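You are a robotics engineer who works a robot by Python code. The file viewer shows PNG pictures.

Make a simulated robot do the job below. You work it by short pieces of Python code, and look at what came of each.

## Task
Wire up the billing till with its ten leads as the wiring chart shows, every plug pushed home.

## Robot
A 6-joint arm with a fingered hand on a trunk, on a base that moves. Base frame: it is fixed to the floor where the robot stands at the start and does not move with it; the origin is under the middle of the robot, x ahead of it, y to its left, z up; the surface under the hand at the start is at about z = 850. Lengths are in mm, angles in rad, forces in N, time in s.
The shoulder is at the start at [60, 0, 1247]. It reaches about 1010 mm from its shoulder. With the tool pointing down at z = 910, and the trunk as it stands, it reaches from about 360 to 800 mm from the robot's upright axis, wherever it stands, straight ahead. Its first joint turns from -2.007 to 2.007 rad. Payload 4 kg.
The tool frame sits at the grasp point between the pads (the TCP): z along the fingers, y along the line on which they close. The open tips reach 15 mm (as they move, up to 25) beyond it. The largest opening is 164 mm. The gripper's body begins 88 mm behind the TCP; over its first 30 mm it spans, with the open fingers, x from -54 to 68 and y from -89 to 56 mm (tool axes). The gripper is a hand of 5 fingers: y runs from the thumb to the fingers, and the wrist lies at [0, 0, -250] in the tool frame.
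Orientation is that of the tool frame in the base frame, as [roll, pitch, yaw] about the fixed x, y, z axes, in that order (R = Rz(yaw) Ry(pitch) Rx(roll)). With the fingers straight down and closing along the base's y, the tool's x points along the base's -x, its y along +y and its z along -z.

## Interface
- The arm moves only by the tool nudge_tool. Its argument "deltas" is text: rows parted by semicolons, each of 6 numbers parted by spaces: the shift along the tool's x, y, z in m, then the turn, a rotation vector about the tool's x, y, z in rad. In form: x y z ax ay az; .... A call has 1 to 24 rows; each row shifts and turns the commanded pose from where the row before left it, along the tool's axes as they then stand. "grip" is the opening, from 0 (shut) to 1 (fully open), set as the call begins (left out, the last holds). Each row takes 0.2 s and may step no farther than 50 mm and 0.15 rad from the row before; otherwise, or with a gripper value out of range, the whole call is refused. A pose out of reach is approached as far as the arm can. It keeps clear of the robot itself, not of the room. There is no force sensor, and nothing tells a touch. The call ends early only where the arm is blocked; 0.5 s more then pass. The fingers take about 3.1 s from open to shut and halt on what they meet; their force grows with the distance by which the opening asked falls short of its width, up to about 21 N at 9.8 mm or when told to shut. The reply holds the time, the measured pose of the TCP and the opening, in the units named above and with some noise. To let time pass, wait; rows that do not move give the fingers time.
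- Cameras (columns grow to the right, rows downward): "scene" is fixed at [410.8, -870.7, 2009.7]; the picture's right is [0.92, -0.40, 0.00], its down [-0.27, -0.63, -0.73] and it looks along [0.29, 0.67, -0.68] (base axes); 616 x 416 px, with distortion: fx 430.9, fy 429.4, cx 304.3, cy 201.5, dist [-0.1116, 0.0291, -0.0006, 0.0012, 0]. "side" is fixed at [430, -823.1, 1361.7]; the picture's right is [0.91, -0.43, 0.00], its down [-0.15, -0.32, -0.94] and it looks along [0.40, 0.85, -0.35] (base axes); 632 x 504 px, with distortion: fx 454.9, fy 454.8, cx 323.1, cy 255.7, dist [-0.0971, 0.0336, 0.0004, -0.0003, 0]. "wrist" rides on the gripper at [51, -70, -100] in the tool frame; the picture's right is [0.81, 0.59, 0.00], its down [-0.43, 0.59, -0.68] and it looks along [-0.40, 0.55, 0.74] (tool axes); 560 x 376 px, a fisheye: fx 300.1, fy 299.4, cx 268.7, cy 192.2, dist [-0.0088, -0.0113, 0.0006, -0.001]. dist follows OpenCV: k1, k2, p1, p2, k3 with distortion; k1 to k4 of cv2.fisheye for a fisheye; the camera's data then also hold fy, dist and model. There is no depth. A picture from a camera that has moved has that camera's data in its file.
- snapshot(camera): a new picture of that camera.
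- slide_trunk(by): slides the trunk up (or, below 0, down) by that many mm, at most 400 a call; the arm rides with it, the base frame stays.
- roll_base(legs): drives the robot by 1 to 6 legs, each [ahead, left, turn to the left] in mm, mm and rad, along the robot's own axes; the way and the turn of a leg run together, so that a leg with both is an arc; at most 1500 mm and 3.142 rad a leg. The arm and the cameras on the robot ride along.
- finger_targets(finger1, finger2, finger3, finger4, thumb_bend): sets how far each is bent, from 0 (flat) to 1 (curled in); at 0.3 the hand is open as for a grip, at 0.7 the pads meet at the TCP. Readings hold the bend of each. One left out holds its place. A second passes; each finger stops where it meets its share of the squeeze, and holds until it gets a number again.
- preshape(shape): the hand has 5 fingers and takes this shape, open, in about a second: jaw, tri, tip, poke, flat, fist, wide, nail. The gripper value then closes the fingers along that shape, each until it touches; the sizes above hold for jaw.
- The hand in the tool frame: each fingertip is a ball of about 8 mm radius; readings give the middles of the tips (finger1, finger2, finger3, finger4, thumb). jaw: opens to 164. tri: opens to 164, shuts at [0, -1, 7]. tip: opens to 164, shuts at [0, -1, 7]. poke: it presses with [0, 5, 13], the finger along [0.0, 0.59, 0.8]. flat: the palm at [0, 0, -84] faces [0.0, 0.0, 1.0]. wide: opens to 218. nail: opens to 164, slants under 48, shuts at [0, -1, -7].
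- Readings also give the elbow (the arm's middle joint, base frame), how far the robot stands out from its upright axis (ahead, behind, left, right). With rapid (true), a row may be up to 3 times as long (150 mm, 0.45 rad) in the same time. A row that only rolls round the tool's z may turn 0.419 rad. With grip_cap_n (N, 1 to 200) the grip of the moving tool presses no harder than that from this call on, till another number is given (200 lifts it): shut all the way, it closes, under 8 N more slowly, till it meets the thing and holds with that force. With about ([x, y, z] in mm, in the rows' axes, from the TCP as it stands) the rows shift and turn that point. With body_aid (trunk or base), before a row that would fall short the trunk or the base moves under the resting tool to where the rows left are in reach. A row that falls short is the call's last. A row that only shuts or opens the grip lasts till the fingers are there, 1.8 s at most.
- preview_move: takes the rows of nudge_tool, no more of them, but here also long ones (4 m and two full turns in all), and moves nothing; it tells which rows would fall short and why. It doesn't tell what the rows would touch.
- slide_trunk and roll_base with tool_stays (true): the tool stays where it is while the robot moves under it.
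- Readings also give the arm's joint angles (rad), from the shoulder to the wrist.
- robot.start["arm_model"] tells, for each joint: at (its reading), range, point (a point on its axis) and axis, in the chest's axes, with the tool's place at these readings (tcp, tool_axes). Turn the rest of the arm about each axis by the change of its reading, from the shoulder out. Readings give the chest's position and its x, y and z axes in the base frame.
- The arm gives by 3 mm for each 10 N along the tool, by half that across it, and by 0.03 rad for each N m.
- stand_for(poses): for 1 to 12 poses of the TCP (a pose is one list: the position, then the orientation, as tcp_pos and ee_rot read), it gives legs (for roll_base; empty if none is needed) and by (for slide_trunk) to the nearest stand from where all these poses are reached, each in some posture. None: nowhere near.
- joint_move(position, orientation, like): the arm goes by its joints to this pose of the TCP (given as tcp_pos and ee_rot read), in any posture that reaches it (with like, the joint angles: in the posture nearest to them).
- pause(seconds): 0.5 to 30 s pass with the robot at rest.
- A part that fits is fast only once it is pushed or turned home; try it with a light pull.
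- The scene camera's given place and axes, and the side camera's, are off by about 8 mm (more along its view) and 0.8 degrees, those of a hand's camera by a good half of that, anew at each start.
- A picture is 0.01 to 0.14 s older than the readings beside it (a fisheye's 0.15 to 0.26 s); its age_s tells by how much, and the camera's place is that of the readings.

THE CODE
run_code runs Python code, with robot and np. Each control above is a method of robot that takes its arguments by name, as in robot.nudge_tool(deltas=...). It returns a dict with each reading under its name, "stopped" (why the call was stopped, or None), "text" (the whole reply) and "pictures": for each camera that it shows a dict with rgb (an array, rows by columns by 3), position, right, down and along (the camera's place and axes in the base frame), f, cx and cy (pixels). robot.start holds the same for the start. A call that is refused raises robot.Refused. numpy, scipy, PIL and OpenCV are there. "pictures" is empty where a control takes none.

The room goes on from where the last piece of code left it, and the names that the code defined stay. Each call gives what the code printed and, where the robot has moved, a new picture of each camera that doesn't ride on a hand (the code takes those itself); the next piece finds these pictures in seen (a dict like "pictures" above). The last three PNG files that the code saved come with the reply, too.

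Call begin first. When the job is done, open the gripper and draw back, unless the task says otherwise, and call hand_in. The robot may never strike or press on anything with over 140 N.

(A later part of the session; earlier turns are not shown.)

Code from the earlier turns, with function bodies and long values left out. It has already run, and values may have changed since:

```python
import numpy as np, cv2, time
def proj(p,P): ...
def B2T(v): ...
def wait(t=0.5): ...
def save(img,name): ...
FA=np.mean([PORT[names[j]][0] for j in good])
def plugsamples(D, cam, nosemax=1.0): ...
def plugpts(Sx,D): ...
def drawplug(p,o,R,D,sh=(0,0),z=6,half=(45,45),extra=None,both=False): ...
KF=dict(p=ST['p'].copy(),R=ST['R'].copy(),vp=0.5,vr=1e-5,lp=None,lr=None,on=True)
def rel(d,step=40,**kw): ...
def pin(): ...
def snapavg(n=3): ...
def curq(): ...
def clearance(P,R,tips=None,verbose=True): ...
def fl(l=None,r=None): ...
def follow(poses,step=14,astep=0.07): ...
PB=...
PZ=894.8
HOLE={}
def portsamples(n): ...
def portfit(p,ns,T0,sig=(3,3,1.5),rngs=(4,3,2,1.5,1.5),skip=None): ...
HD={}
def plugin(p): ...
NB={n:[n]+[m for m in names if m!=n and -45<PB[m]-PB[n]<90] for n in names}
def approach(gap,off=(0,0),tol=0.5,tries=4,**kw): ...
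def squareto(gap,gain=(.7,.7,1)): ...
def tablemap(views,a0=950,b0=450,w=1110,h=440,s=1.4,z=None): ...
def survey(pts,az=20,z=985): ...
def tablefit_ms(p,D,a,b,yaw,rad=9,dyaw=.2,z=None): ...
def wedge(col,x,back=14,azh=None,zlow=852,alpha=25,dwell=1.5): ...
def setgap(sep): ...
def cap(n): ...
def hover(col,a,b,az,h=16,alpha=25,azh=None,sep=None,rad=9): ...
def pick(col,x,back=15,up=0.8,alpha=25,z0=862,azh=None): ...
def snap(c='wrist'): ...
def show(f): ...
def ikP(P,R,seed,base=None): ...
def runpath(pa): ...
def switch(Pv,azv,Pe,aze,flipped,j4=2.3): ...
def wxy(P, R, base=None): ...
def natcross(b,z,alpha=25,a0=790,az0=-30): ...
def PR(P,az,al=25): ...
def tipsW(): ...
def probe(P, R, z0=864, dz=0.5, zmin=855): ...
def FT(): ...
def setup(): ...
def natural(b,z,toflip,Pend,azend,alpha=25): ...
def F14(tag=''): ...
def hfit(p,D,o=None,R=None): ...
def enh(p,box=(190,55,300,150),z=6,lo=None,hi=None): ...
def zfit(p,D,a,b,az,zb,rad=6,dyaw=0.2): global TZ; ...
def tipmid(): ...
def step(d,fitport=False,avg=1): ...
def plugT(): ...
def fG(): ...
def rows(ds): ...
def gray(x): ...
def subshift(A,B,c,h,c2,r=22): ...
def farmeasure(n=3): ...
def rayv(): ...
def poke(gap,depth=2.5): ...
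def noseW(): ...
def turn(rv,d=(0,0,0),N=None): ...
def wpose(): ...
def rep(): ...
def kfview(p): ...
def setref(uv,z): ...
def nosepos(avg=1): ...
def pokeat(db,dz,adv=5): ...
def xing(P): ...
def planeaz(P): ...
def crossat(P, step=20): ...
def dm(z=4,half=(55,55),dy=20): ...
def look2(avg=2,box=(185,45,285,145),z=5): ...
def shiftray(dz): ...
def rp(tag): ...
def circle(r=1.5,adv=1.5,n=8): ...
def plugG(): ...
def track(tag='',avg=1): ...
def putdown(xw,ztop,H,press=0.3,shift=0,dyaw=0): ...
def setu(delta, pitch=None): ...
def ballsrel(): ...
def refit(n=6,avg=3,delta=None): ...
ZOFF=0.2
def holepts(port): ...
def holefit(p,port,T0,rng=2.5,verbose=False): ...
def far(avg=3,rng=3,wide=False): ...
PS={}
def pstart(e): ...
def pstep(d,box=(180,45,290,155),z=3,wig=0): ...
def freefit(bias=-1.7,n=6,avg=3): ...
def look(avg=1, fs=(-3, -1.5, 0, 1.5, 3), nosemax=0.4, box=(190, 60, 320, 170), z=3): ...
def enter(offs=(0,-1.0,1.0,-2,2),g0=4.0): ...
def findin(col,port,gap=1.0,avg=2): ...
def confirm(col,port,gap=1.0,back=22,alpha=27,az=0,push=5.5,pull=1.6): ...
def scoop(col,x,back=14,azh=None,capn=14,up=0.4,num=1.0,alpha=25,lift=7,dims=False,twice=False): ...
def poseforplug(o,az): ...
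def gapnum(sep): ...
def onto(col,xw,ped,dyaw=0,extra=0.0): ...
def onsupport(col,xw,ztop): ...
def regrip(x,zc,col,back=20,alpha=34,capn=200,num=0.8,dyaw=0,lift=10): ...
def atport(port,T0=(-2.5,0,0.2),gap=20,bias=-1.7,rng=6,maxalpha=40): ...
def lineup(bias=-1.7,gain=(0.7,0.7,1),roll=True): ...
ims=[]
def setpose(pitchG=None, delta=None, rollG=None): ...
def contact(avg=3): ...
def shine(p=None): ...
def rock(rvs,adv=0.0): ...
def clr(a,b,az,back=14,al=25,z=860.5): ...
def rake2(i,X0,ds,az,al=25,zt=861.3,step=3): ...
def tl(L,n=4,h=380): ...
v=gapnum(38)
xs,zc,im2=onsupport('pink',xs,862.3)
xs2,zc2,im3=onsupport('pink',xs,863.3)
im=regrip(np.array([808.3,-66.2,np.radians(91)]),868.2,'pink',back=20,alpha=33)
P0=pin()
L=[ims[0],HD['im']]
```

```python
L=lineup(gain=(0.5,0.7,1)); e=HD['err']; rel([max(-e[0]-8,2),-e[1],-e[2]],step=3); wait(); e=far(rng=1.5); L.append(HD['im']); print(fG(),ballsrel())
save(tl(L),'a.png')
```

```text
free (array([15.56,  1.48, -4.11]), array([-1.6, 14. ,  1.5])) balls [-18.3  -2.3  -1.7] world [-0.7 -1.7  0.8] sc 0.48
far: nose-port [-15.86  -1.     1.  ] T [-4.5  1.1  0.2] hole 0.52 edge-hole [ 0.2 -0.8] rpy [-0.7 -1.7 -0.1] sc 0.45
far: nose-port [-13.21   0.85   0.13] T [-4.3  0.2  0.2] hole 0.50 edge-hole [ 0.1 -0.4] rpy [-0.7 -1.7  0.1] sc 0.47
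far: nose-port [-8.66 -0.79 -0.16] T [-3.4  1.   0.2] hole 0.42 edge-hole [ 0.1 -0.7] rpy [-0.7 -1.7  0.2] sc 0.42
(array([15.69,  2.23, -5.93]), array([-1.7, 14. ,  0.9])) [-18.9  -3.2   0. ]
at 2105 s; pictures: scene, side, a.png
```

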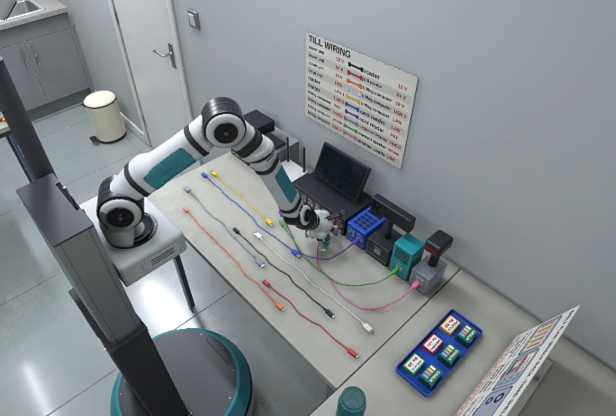

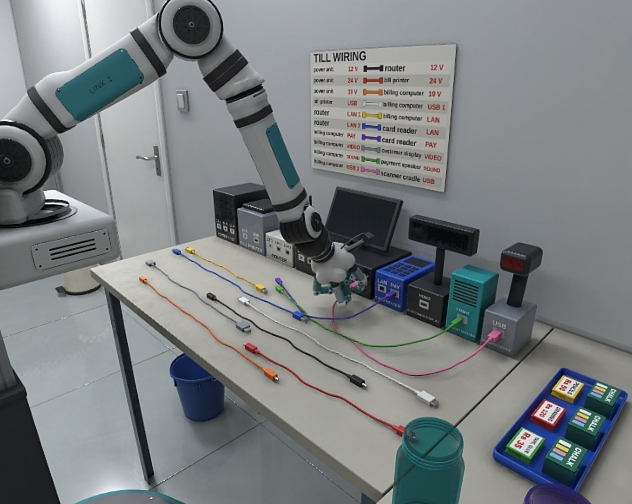

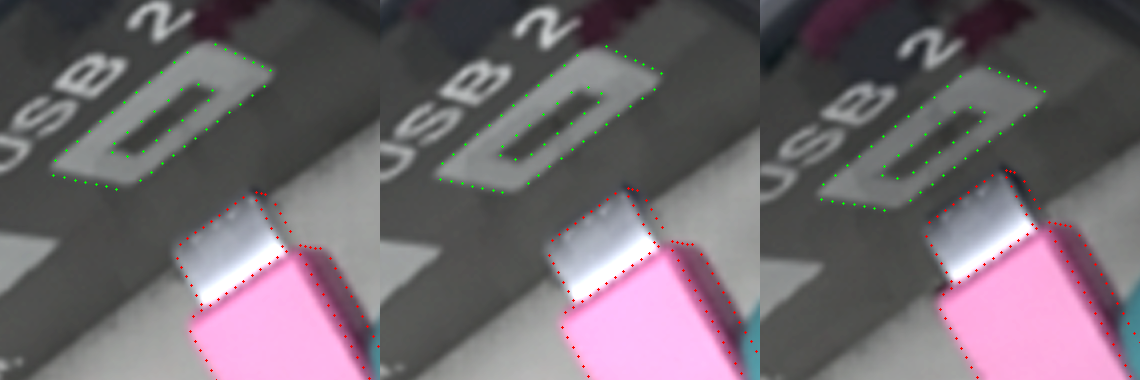

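```python
KF['on']=False
rel([2.5,0.35,0.1]); wait(); e=far(rng=1.5); im0=HD['im']; HD['err'][1]*=0.5
t=enter(offs=(0,)); print(t); save(tl([im0]+ims),'a.png')
```

```text
far: nose-port [-5.74 -0.33 -0.07] T [-3.9  1.   0.2] hole 0.40 edge-hole [ 0.2 -0.8] rpy [-0.7 -1.7  0.3] sc 0.43
cmd -0.8 back -0.10 depth~-0.65 [ 2.13 -5.95] [-1.8 14.   0.5] sc 0.41
cmd 1.4 back 0.31 depth~0.92 [ 2.3  -5.88] [-1.8 14.   0.6] sc 0.41
  offset 0 -> back 0.31
0
at 2109 s; pictures: scene, side, a.png
```

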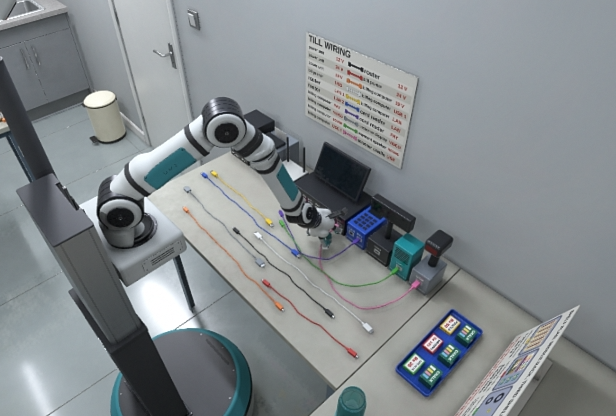

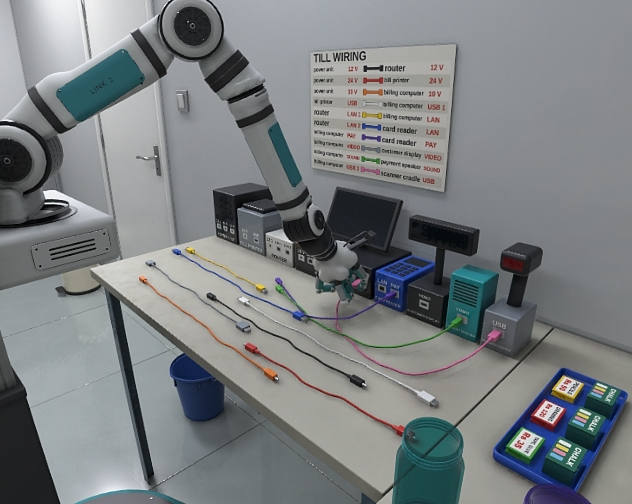

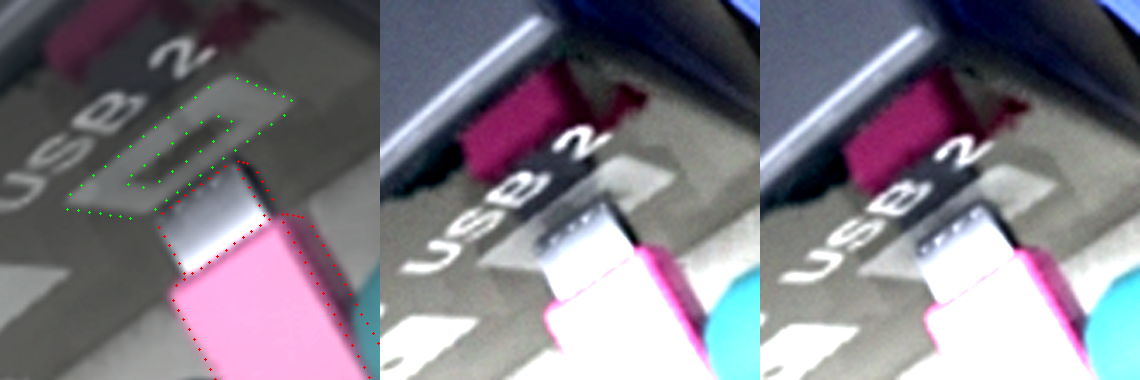

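```python
def push(n,maxb=6.0,adv=1.3,wmax=2.6,box=(185,55,295,165)):
    for k in range(n):
        w=min(wmax,max(0,0.4+0.7*PS['b'])) if PS['b']>0.5 else 0
        b=pstep([adv,0,0],wig=w,box=box)
        if b>maxb: break
    F14()
def enh(p,box=(190,55,300,150),z=6,lo=None,hi=None):
    x0,y0,x1,y1=box; im=p['rgb'][y0:y1,x0:x1].astype(np.float32); hi=np.percentile(im,99.5) if hi is None else hi; lo=np.percentile(im,0.5) if lo is None else lo
    im=np.clip((im-lo)/(hi-lo+1e-6),0,1)**0.8*255
    return np.clip(cv2.resize(im,None,fx=z,fy=z,interpolation=cv2.INTER_CUBIC),0,255).astype(np.uint8)
ims.clear(); push(6,maxb=4.5); save(tl(ims[-4:]),'a.png')
```

```text
cmd 2.7 back 1.15 depth~0.92 [ 2.14 -5.66] [-1.8 14.   0.5] sc 0.38
cmd 4.0 back 2.52 depth~0.09 [ 2.48 -5.33] [-1.1 14.1  3.3] sc 0.39
cmd 5.3 back 3.18 depth~0.37 [ 2.02 -5.15] [-1.4 14.   2. ] sc 0.42
cmd 6.6 back 4.30 depth~-0.06 [ 1.8  -4.87] [-1.5 14.   1.6] sc 0.39
cmd 7.9 back 4.93 depth~0.26 [ 1.98 -4.71] [-1.3 14.   2.6] sc 0.36
 t2121.7 [-12.5   1.3   6.5] [14.4  1.3  5.6] 0.68 0.68
at 2122 s; pictures: scene, side, a.png
```

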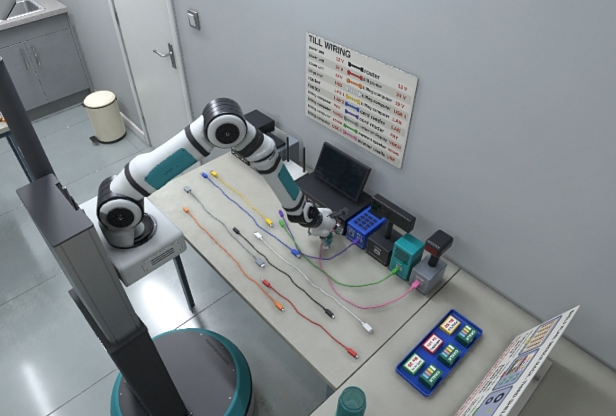

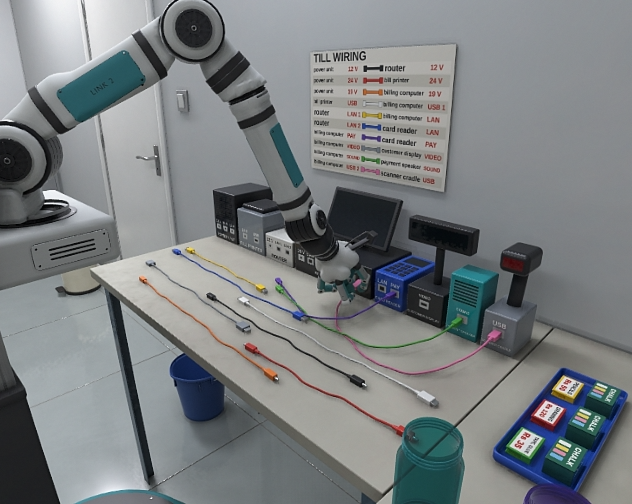

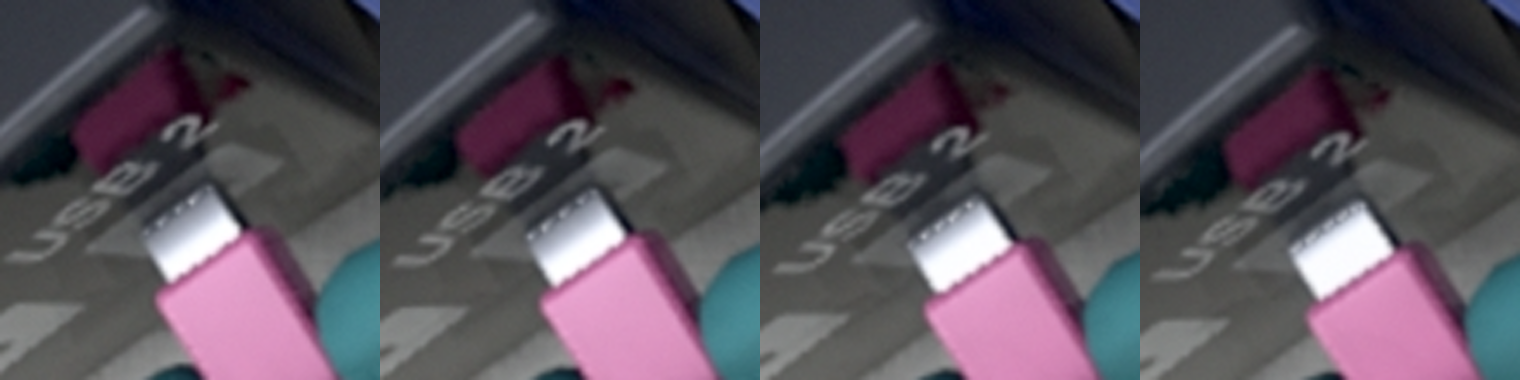

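```python
ims.clear(); pstep([-4,0,0]); pstep([-2.6,0,0]); ec,t=contact(); p=HD['p']
rel([-10,0,0],step=3); wait(); rel([2.5,0,0]); wait(); freefit(); e=far(rng=2.5)
save(tl([enh(p,box=(195,70,285,160),z=6),HD['im']],h=500),'a.png')
```

```text
cmd 3.9 back 3.51 depth~-1.54 [ 1.9  -5.07] [-1.3 14.   2.7] sc 0.36
cmd 1.3 back 1.31 depth~-0.73 [ 2.3  -5.63] [-1.5 14.   1.5] sc 0.37
contact: apparent [ 0.24  1.46 -0.02] k -0.41 -> on panel b 1.21 z 0.57 dT [ 0.  -1.2 -0. ]
free (array([14.6 ,  1.3 , -2.36]), array([-0.9, 10.8,  1.3])) balls [-17.8  -1.4  -2.9] world [ 0.  -5.   0.5] sc 0.52
far: nose-port [-8.06 -0.1   1.91] T [-3.5  0.6  0.2] hole 0.37 edge-hole [ 0.2 -0.5] rpy [ 0.1 -5.   0.1] sc 0.44
at 2130 s; pictures: scene, side, a.png
```

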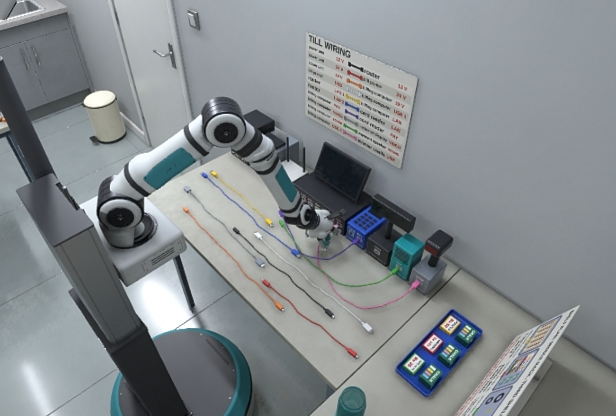

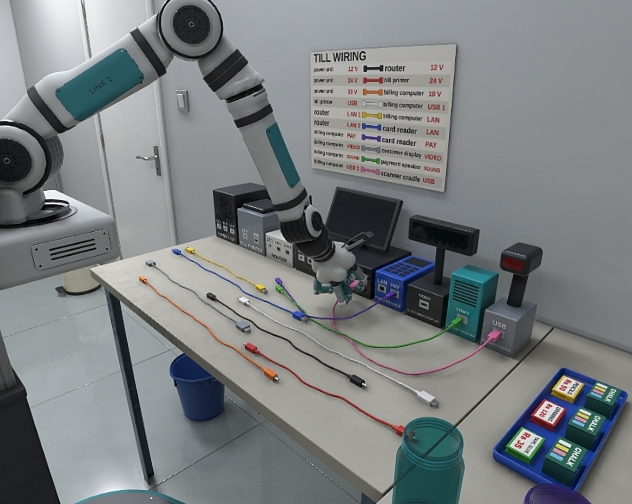

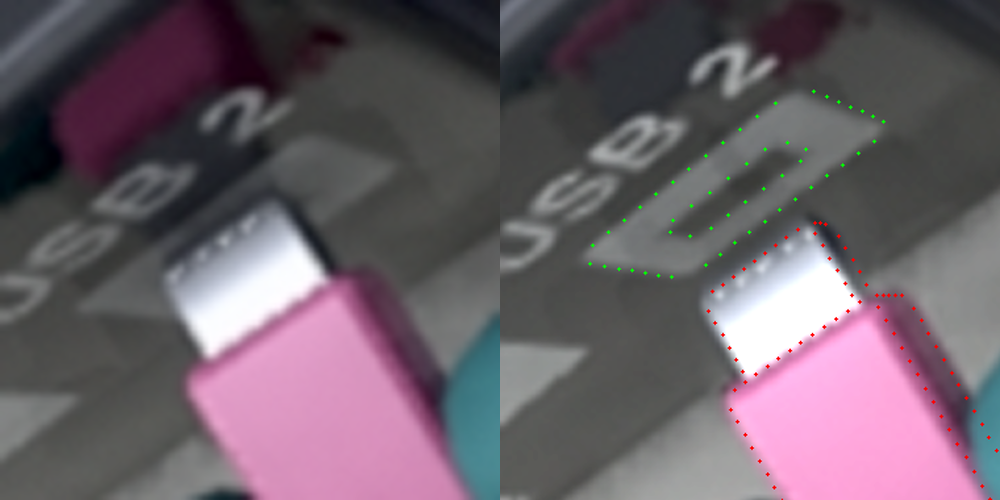

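```python
def far(avg=3,rng=3,wide=False,quiet=False):
    look(avg,fs=(0,),nosemax=1.0); ims.pop(); p=kfview(HD['p']); o,R=plugin(p); N=o+R[:,0]*HD['D'][3]
    T0=np.r_[HD['T'][:2],ZOFF]
    T,s=holefit(p,HD['port'],T0,rng)
    T2=portfit(p,NB[HD['port']],T,sig=(1.0,1.0,0.03),rngs=(2,1.5,1.5)); T2=np.array(T2[0] if isinstance(T2,tuple) else T2)
    d=T2-T
    if np.abs(d[:2]).max()<1.3: T=np.r_[0.25*T[:2]+0.75*T2[:2],ZOFF]
    HD['T']=T
    e=N-(np.array([FA,PB[HD['port']],PZ])+T); HD.update(err=e,N=N,pk=p)
    X=portsamples(HD['port'])[:,:3]+T; c=(proj(p,N)[0]+proj(p,X.mean(0))[0])/2
    im=cv2.resize(p['rgb'],None,fx=4,fy=4,interpolation=cv2.INTER_CUBIC); im=np.clip(im.astype(np.float32)*1.2,0,255).astype(np.uint8)
    for u,v in proj(p,X)*4+1.5: cv2.circle(im,(int(u),int(v)),1,(0,255,0),-1)
    Sx=plugsamples(HD['D'],R.T@(p['position']-o),1.0)
    for u,v in proj(p,o+plugpts(Sx,HD['D'])@R.T)*4+1.5: cv2.circle(im,(int(u),int(v)),1,(255,0,0),-1)
    x0=int(max(c[0]*4-190,0)); y0=int(max(c[1]*4-170,0)); HD['im']=im[y0:y0+380,x0:x0+380]
    if not quiet: print('far: nose-port',e.round(2),'T',T.round(1),'hole %.2f edge-hole'%s,d[:2].round(1),'rpy',wpose(),'sc %.2f'%HD['score'])
    return e
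def nosebox(p=None,half=38):
    p=HD['p'] if p is None else p
    o,R=plugin(p); u,v=proj(p,o+R[:,0]*HD['D'][3]*0.6)[0]; return (int(u-half),int(max(v-half,0)),int(u+half),int(max(v-half,0))+2*half)
def qstep(d,wig=0):
    if wig: circle(wig,d[0])
    else: rel(d,step=1.5 if abs(d[0])<3 else 3)
    PS['cum']+=d[0]; wait(); g=look(); ims.pop(); b=PS['f0']-g[0][0]; PS['b']=b; PS['dep']=PS['cum']-1.55*b; return b
def trial(dz=0,db=0,cmd=3.0,from_=None):
    # from_: present distance of the nose (negative = off the panel)
    cur=PS['cum'] if from_ is None else from_
    KF['on']=False; e=HD['err']; r=HD['pk']['position']-HD['N']; r/=r[2]; tb=db+r[1]*dz
    zc=noseW()[2]-PZ-ZOFF; mv=[min(-12.5-cur,0),tb-PS.get('tb',e[1]),dz-zc]
    if from_ is not None: mv[1]=tb-e[1]
    if cur>-1: rel([-3-cur,0,0],step=3); mv[0]=-9.5
    rel(mv,step=3); rel([3,0,0],step=3); wait(); e=far(rng=2.5,quiet=True)
    rel([max(-e[0]-6,2),0.6*(tb-e[1]),dz-e[2]],step=3); wait(); e=far(rng=1.5,quiet=True); PS['tb']=tb
    PS.update(f0=fG()[0][0],cum=e[0]); f=[PS['f0']]
    b0=qstep([-e[0]-1.2,0.55*(tb-e[1]),0]); PS['f0']-=b0/2*(b0<0.4)
    b1=qstep([cmd-1.5+1.2,0,0]); b2=qstep([1.5,0,0]) if b1<1.3 else 9
    ims.append(enh(HD['p'],box=nosebox(),z=5))
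    print('trial dz %.1f db %.1f | e'%(dz,db),e.round(2),'back %.2f %.2f %.2f'%(b0,b1,b2),'sc %.2f'%HD['score']); return b2
def search(offs,thr=0.9):
    fr=HD['err'][0]
    for o_ in offs:
        o_=(o_,0) if np.isscalar(o_) else o_
        b=trial(o_[0],o_[1],from_=fr); fr=None
        if b<thr: return o_
    return None
rel([-6,0,0],step=3); wait(); setpose(pitchG=11.5,delta=-0.6,rollG=-1.0); w=wpose(); print(w); turn(-w*[0.5,1,1]); wait(); e=far(rng=3)
ims.clear(); r=search([0]); save(tl(ims),'a.png')
```

```text
set (array([14.75,  2.31, -4.98]), array([-1. , 11.5,  0.7])) balls [-18.4  -2.7  -0.6]
[ 0.  -4.3 -0.1]
far: nose-port [-13.51  -0.39   1.04] T [-3.8  1.3  0.2] hole 0.39 edge-hole [ 0.1 -0.6] rpy [0.  0.  0.3] sc 0.40
trial dz 0.0 db 0.0 | e [-6.43  0.71  0.  ] back 0.06 0.85 1.65 sc 0.41
at 2142 s; pictures: scene, side, a.png
```

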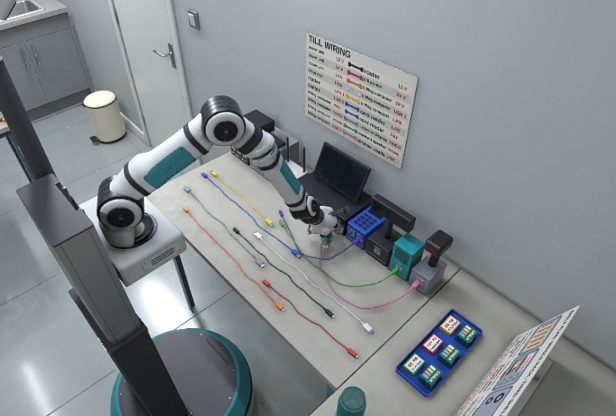

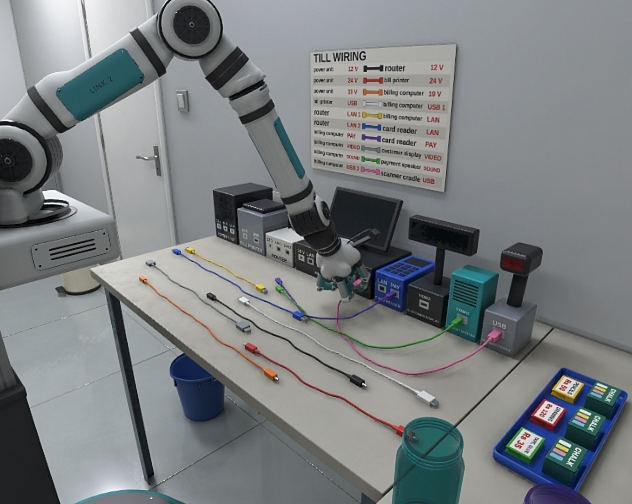

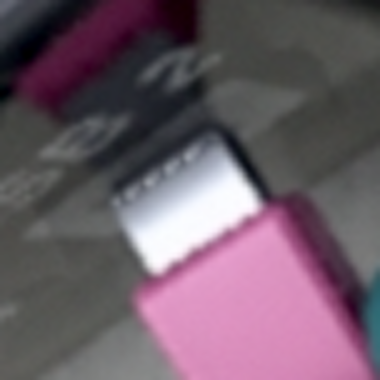

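```python
ims.clear(); contact()
for dz in (-1.1,1.1):
    b=trial(dz)
    if b<0.9: break
    contact()
save(tl(ims),'a.png')
```

```text
contact: apparent [-0.38  0.11  0.01] k -0.31 -> on panel b 0.61 z -1.21 dT [ 1.65 -0.06 -0.  ]
trial dz -1.1 db 0.0 | e [-5.29  0.07 -1.1 ] back 0.02 0.67 1.35 sc 0.45
contact: apparent [ 1.93  0.44 -1.09] k -0.31 -> on panel b -2.11 z 5.07 dT [-0.39 -0.14 -0.  ]
trial dz 1.1 db 0.0 | e [-6.67 -0.94  1.1 ] back 0.01 0.91 1.70 sc 0.45
contact: apparent [-0.3  -0.08  1.11] k -0.31 -> on panel b 0.32 z 0.15 dT [ 1.46 -0.28 -0.  ]
at 2164 s; pictures: scene, side, a.png
```

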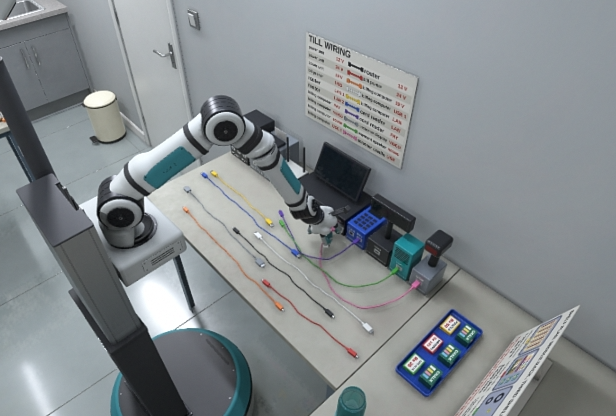

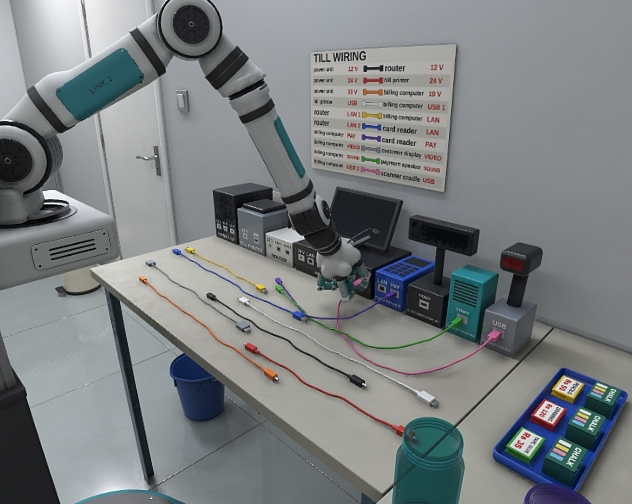

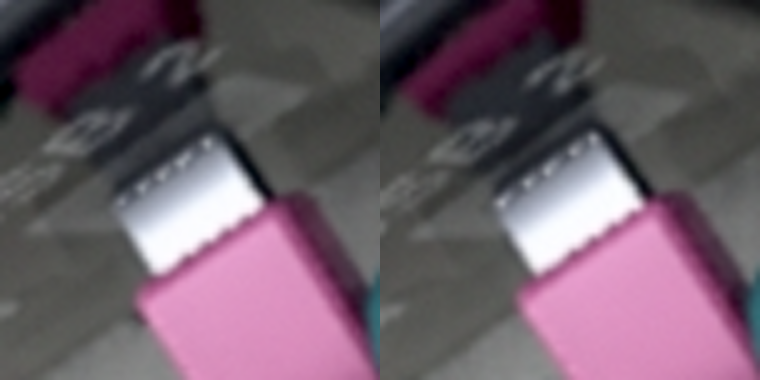

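```python
ims.clear()
for dz,db in ((-2.0,0),(-1.2,-0.8),(-1.2,0.8)):
    b=trial(dz,db)
    if b<0.9: break
save(tl(ims),'a.png')
```

```text
trial dz -2.0 db 0.0 | e [-6.06  0.19 -2.  ] back 0.16 0.28 1.25 sc 0.42
trial dz -1.2 db -0.8 | e [-6.01 -0.67 -1.2 ] back 0.04 0.63 1.75 sc 0.42
trial dz -1.2 db 0.8 | e [-6.27  1.08 -1.2 ] back 0.01 0.58 1.52 sc 0.39
at 2192 s; pictures: scene, side, a.png
```

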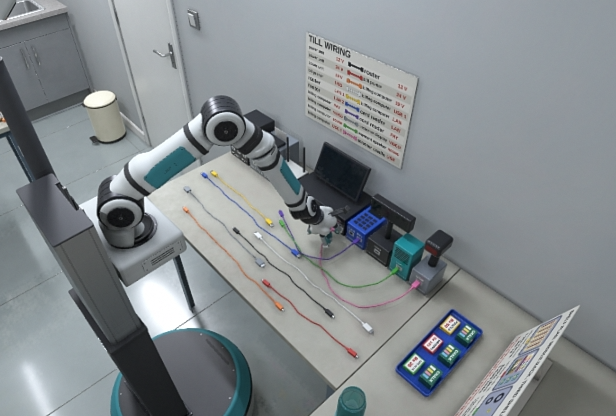

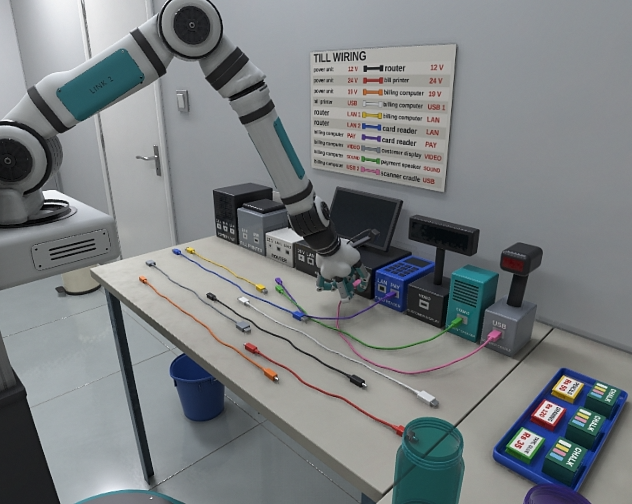

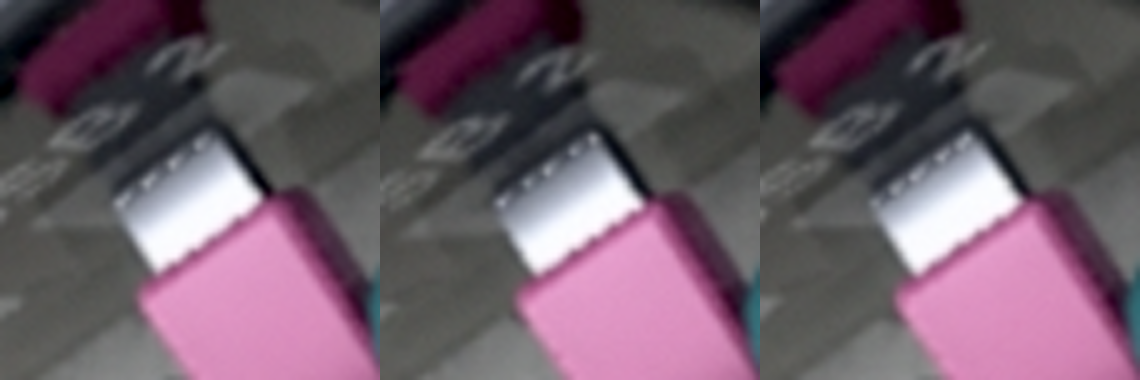

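```python
def reroll(rv):
    cur=PS['cum']; rel([-5-cur,0,0],step=3); PS['cum']=-5; turn(rv)
ims.clear()
for ro in (4,-8):
    reroll([ro,0,0]); b=trial(-1.6,0.1); print(wpose())
    if b<0.9: break
save(tl(ims),'a.png')
```

```text
trial dz -1.6 db 0.1 | e [-5.73  0.82 -1.6 ] back 0.01 1.18 1.60 sc 0.44
[ 4.2 -0.1  1.4]
trial dz -1.6 db 0.1 | e [-5.68  1.22 -1.6 ] back 0.05 0.46 1.50 sc 0.37
[-3.8  0.2  3.5]
at 2214 s; pictures: scene, side, a.png
```

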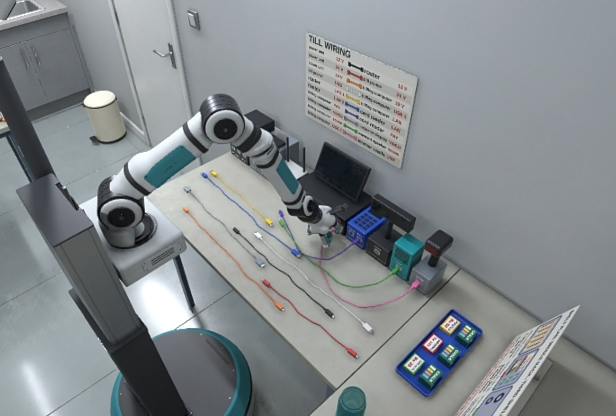

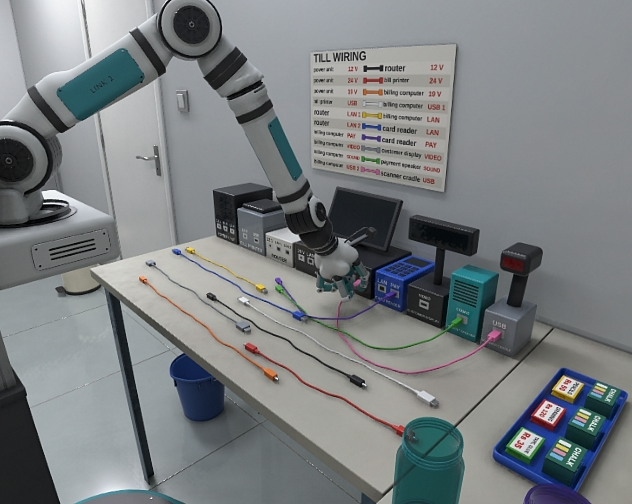

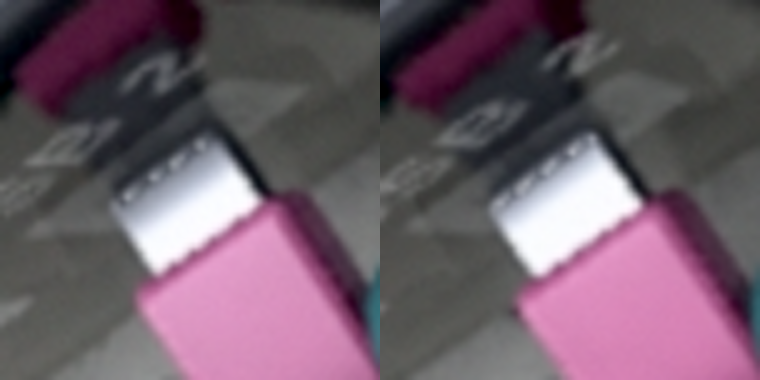

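```python
reroll([4,0,0]); rel([-14,0,0],step=4); wait(); print(fG(),HOLE['cUSB2'])
keep=(HD['oc'].copy(),HD['Rc'].copy())
for k in range(2):
    freefit(bias=0,n=8,avg=4); F14()
p=HD['p']; o,R=plugin(p)
save(tl([drawplug(p,o,R,HD['D'],z=8,half=(45,48)),enh(p,box=(195,75,295,185),z=7)],h=760),'a.png')
HD['oc'],HD['Rc']=keep
```

```text
(array([13.2 ,  2.66, -4.64]), array([-0.2, 11.4,  4.3])) (13.7, 6.2)
free (array([14.51,  1.41, -2.37]), array([-0.5, 11.3,  1.6])) balls [-17.4  -1.5  -2.5] world [ 0.3 -0.2  0.9] sc 0.52
 t2219.4 [-12.7  -2.    6.1] [13.9 -1.4  6. ] 0.67 0.67
free (array([14.52,  1.36, -2.29]), array([-0.7, 11.1,  1.6])) balls [-17.4  -1.5  -2.6] world [ 0.2 -0.4  0.8] sc 0.52
 t2220.9 [-12.7  -2.    6.1] [13.9 -1.4  6. ] 0.67 0.67
at 2221 s; pictures: scene, side, a.png
```

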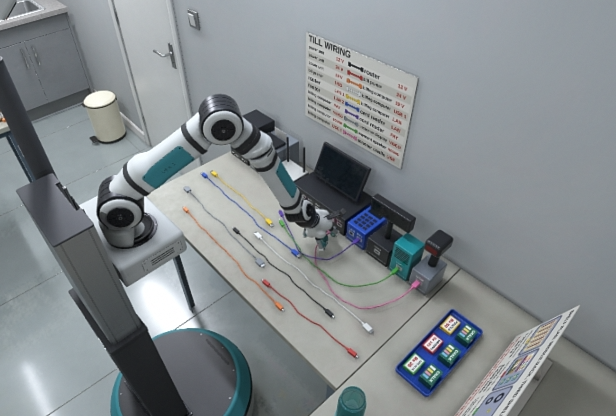

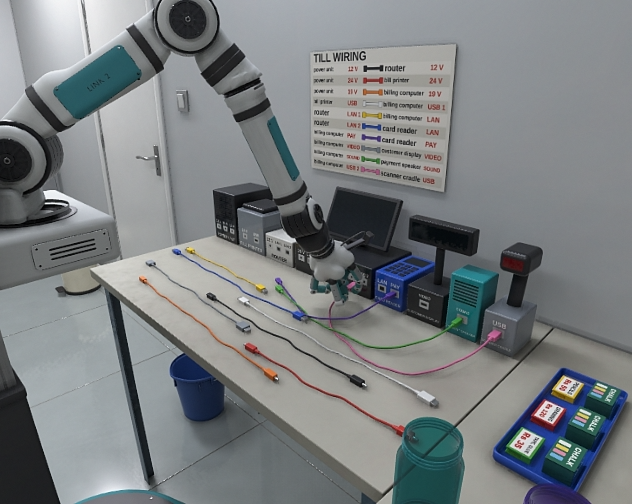

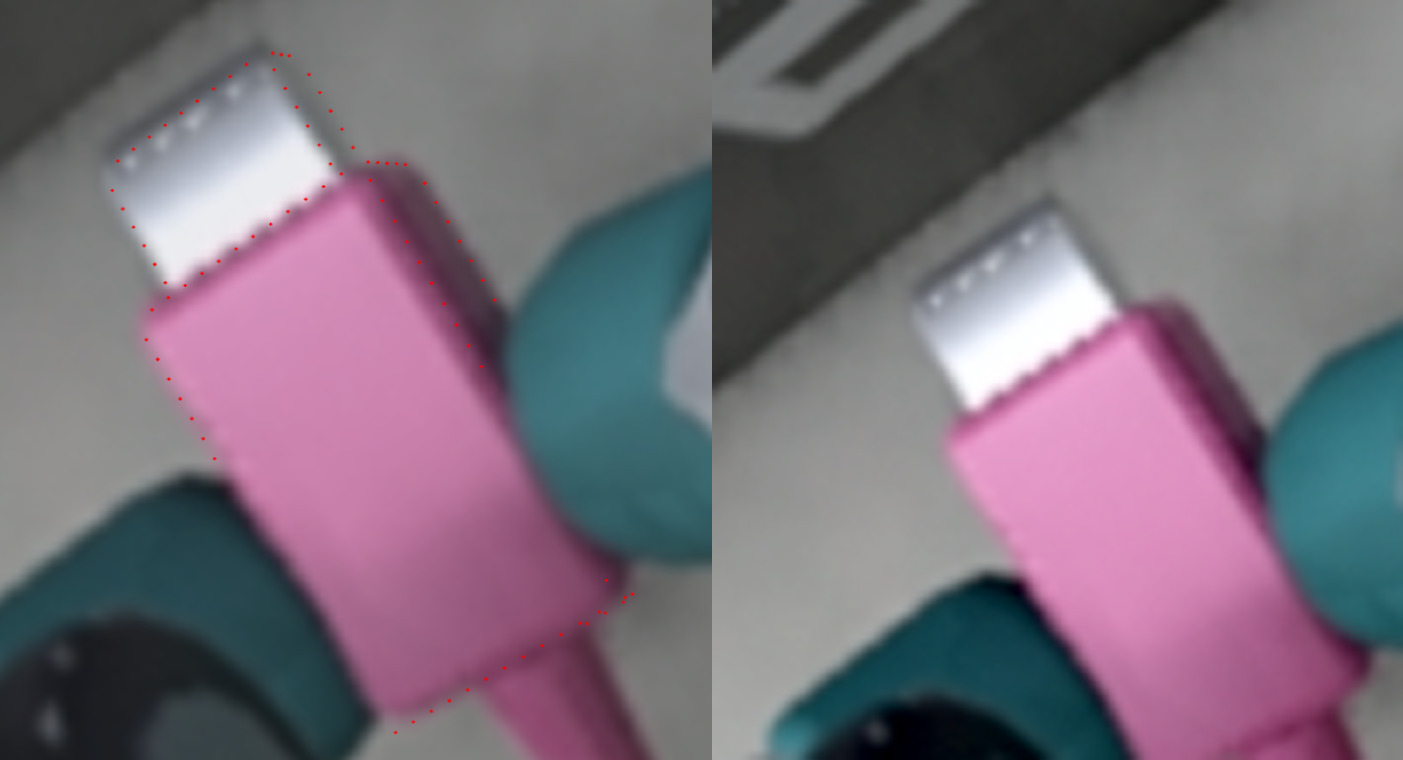

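```python
def noseG():
    g=fG(); return g[0][1]+HD['D'][3]*np.sin(np.radians(g[1][2]))
def trial(dz=0,db=0,cmd=3.0,from_=None,tol=0.3):
    cur=PS['cum'] if from_ is None else from_
    KF['on']=False; e=HD['err']; r=HD['pk']['position']-HD['N']; r/=r[2]; tb=db+r[1]*dz
    zc=noseW()[2]-PZ-ZOFF; mv=[min(-14-cur,0),tb-PS.get('tb',e[1]),dz-zc]
    if from_ is not None: mv[1]=tb-e[1]
    if cur>-1: rel([-3-cur,0,0],step=3); mv[0]=-11
    rel(mv,step=4); rel([-6.5-min(cur,-14),0,0],step=4); wait(); e=far(rng=2.5,quiet=True); es=[e[1]-tb]
    for k in range(2):
        if abs(e[1]-tb)<tol and e[0]<-4.5: break
        rel([-14-e[0],tb-e[1],0],step=4); rel([7.5,0,0],step=4); wait(); e=far(rng=2.0,quiet=True); es.append(e[1]-tb)
    PS['tb']=e[1]; PS.update(f0=fG()[0][0],cum=e[0]); l0=noseG()
    b0=qstep([-e[0]-1.2,0,0]); PS['f0']-=b0/2*(b0<0.4)
    b1=qstep([cmd-1.5+1.2,0,0]); l1=noseG(); b2=qstep([1.5,0,0]) if b1<1.3 else 9
    ims.append(enh(HD['p'],box=nosebox(),z=5))
    print('trial dz %.1f db %.1f | berr'%(dz,db),np.round(es,2),'back %.2f %.2f %.2f'%(b0,b1,b2),'nose left %.2f %.2f'%(l1-l0,noseG()-l0),'sc %.2f'%HD['score']); return b2
rel([4,0,0]); wait(); e=far(rng=3); ims.clear(); r=search([-2.8,-3.7]); save(tl(ims),'a.png')
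```

```text
far: nose-port [-14.81   1.86  -1.64] T [-3.4 -1.3  0.2] hole 0.39 edge-hole [ 0.1 -1. ] rpy [ 0.2 -0.1  1.7] sc 0.42
trial dz -2.8 db 0.0 | berr [-0.35 -0.64 -0.36] back 0.04 0.26 1.11 nose left -0.28 -0.35 sc 0.45
trial dz -3.7 db 0.0 | berr [0.08] back 0.07 0.20 0.86 nose left -0.52 -0.37 sc 0.43
at 2243 s; pictures: scene, side, a.png
```

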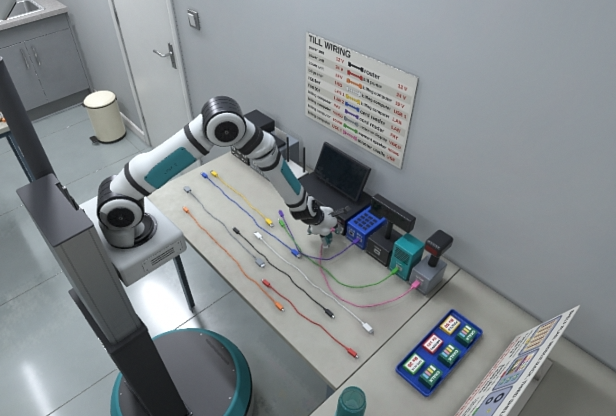

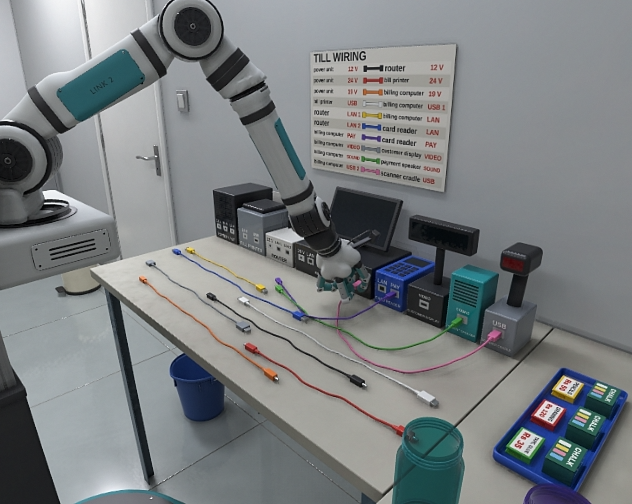

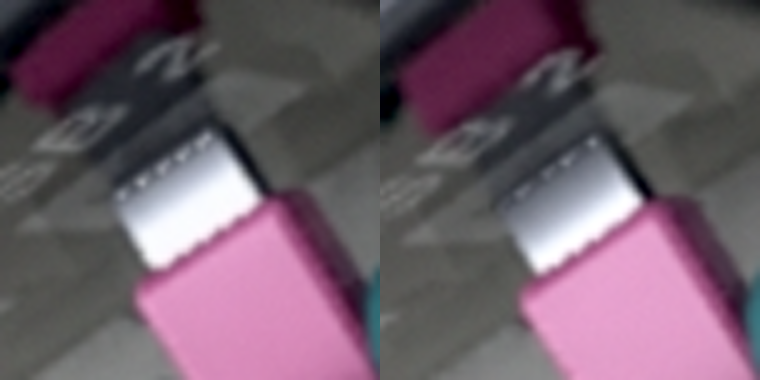

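```python
print(HD['T'],KF['p'],noseW())
ps=[]
for k in range(6):
    r=wait(0.5); ps.append(B2T(np.array(r['tcp_pos'])))
print(np.mean(ps,0).round(2),np.std(ps,0).round(2)); print(clearance(pin(),KF['R']))
p=snapavg(4); o,R=plugin(kfview(p)); pk=kfview(p)
im=enh(p,box=(180,60,300,170),z=7)
X=portsamples('cUSB2')[:,:3]+HD['T']
for u,v in (proj(pk,X)-[180,60])*7+3: cv2.circle(im,(int(u),int(v)),1,(0,255,0),-1)
save(tl([im,enh(p,box=(180,60,300,170),z=7,hi=130)],h=770),'a.png')
```

```text
[-2.86 -0.15  0.2 ] [ 905.47 -250.47  895.02] [ 936.19 -248.39  891.3 ]
[ 903.43 -250.51  895.4 ] [0. 0. 0.]
clear [(21.3, 'comp', 'f4'), (26.0, 'cr', 'f1'), (56.3, 'dhead', 'cam')] table f1,f2,f3,f4,th,cam [ 29.9  28.6  30.3  31.6  48.4 154.1]
21.3
at 2247 s; pictures: scene, side, a.png
```

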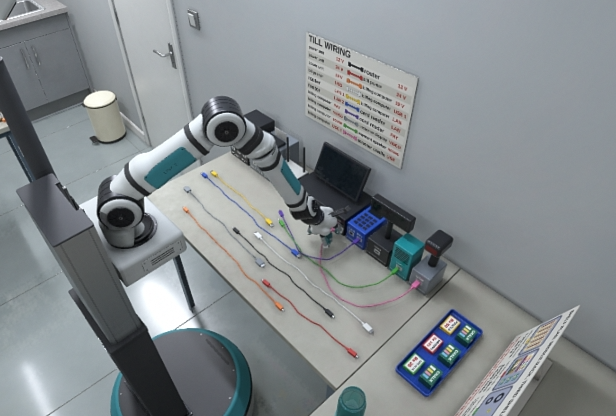

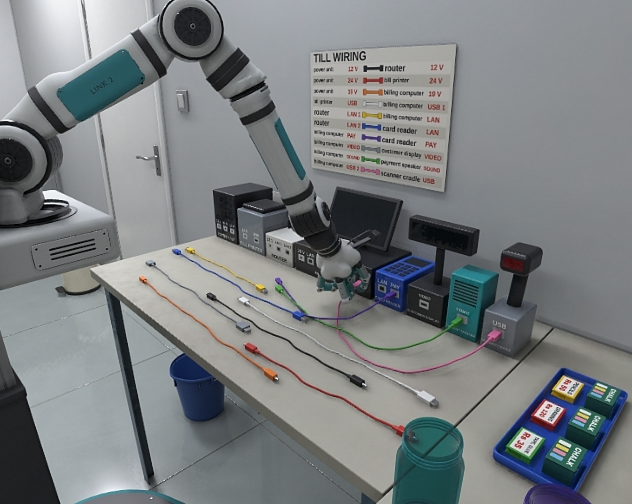

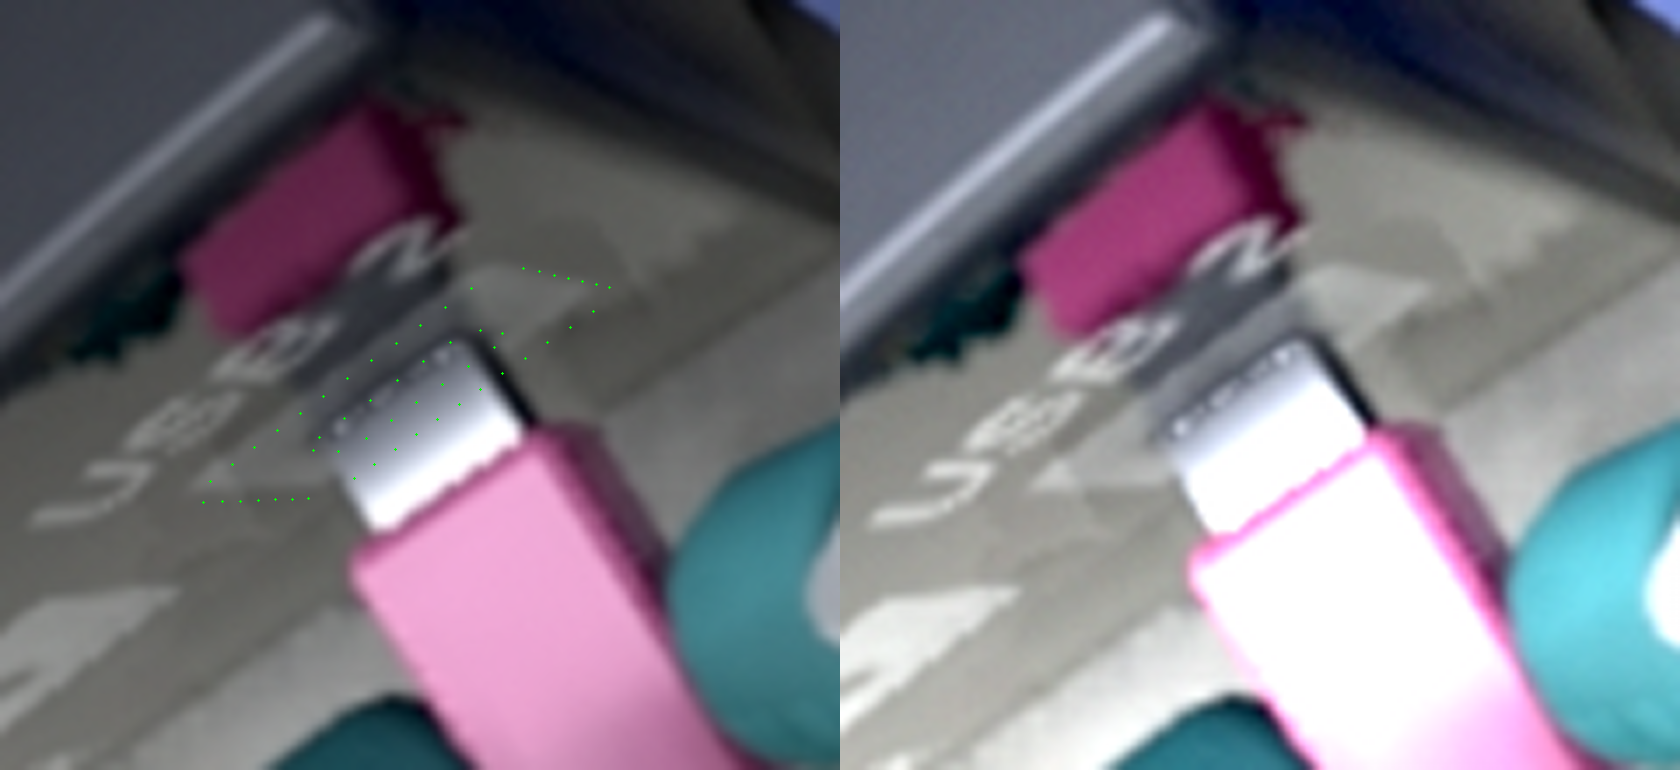

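```python
ims.clear(); b=trial(-4.5,0)
b=qstep([1.3,0,0]); print(PS); ims.append(enh(HD['p'],box=nosebox(),z=5)); save(tl(ims),'a.png')
```

```text
trial dz -4.5 db 0.0 | berr [-0.33  0.58 -0.6 ] back 0.02 0.45 0.96 nose left -0.13 -0.06 sc 0.44
{'f0': np.float64(14.73), 'cum': np.float64(4.3), 'b': np.float64(1.6400000000000006), 'dep': np.float64(1.7579999999999987), 'tb': np.float64(1.2613340136395834)}
at 2262 s; pictures: scene, side, a.png
```

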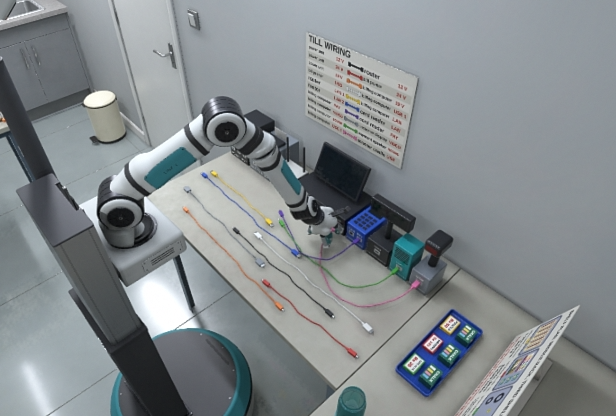

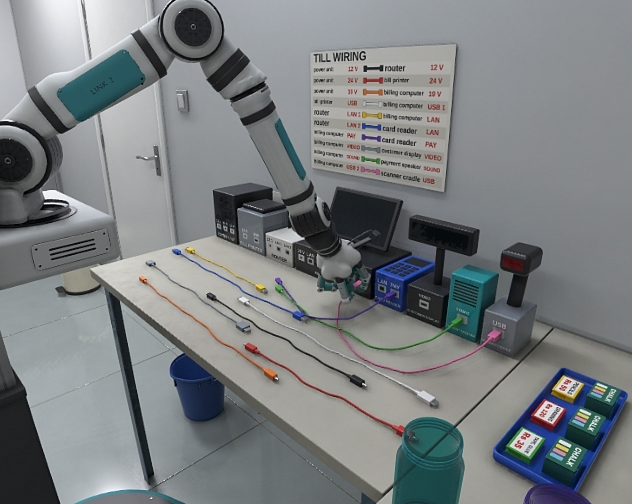

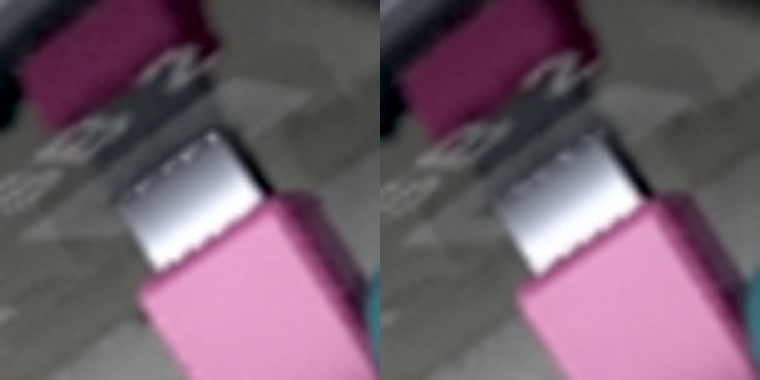

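```python
def wstep(adv=1.3,wig=0,dz=0,db=0):
    if dz or db: rel([0,db,dz])
    b=qstep([adv,0,0],wig); ims.append(enh(HD['p'],box=nosebox(),z=5)); print('cmd %.1f back %.2f dep %.2f noseL %.2f yaw %.1f sc %.2f'%(PS['cum'],b,PS['dep'],noseG(),fG()[1][2],HD['score'])); return b
r=HD['pk']['position']-HD['N']; r/=r[2]; ims.clear()
turn([0,3.5,0],N=noseW()+4.3*r); wstep(0.3)
for w in (1.2,1.8,2.2):
    if wstep(1.2,w)>4.5: break
save(tl(ims),'a.png')
```

```text
cmd 4.6 back 1.77 dep 1.86 noseL 2.62 yaw 1.9 sc 0.40
cmd 5.8 back 2.23 dep 2.34 noseL 3.22 yaw 3.1 sc 0.44
cmd 7.0 back 2.91 dep 2.49 noseL 3.57 yaw 3.1 sc 0.38
cmd 8.2 back 3.71 dep 2.45 noseL 3.35 yaw 3.2 sc 0.43
at 2273 s; pictures: scene, side, a.png
```

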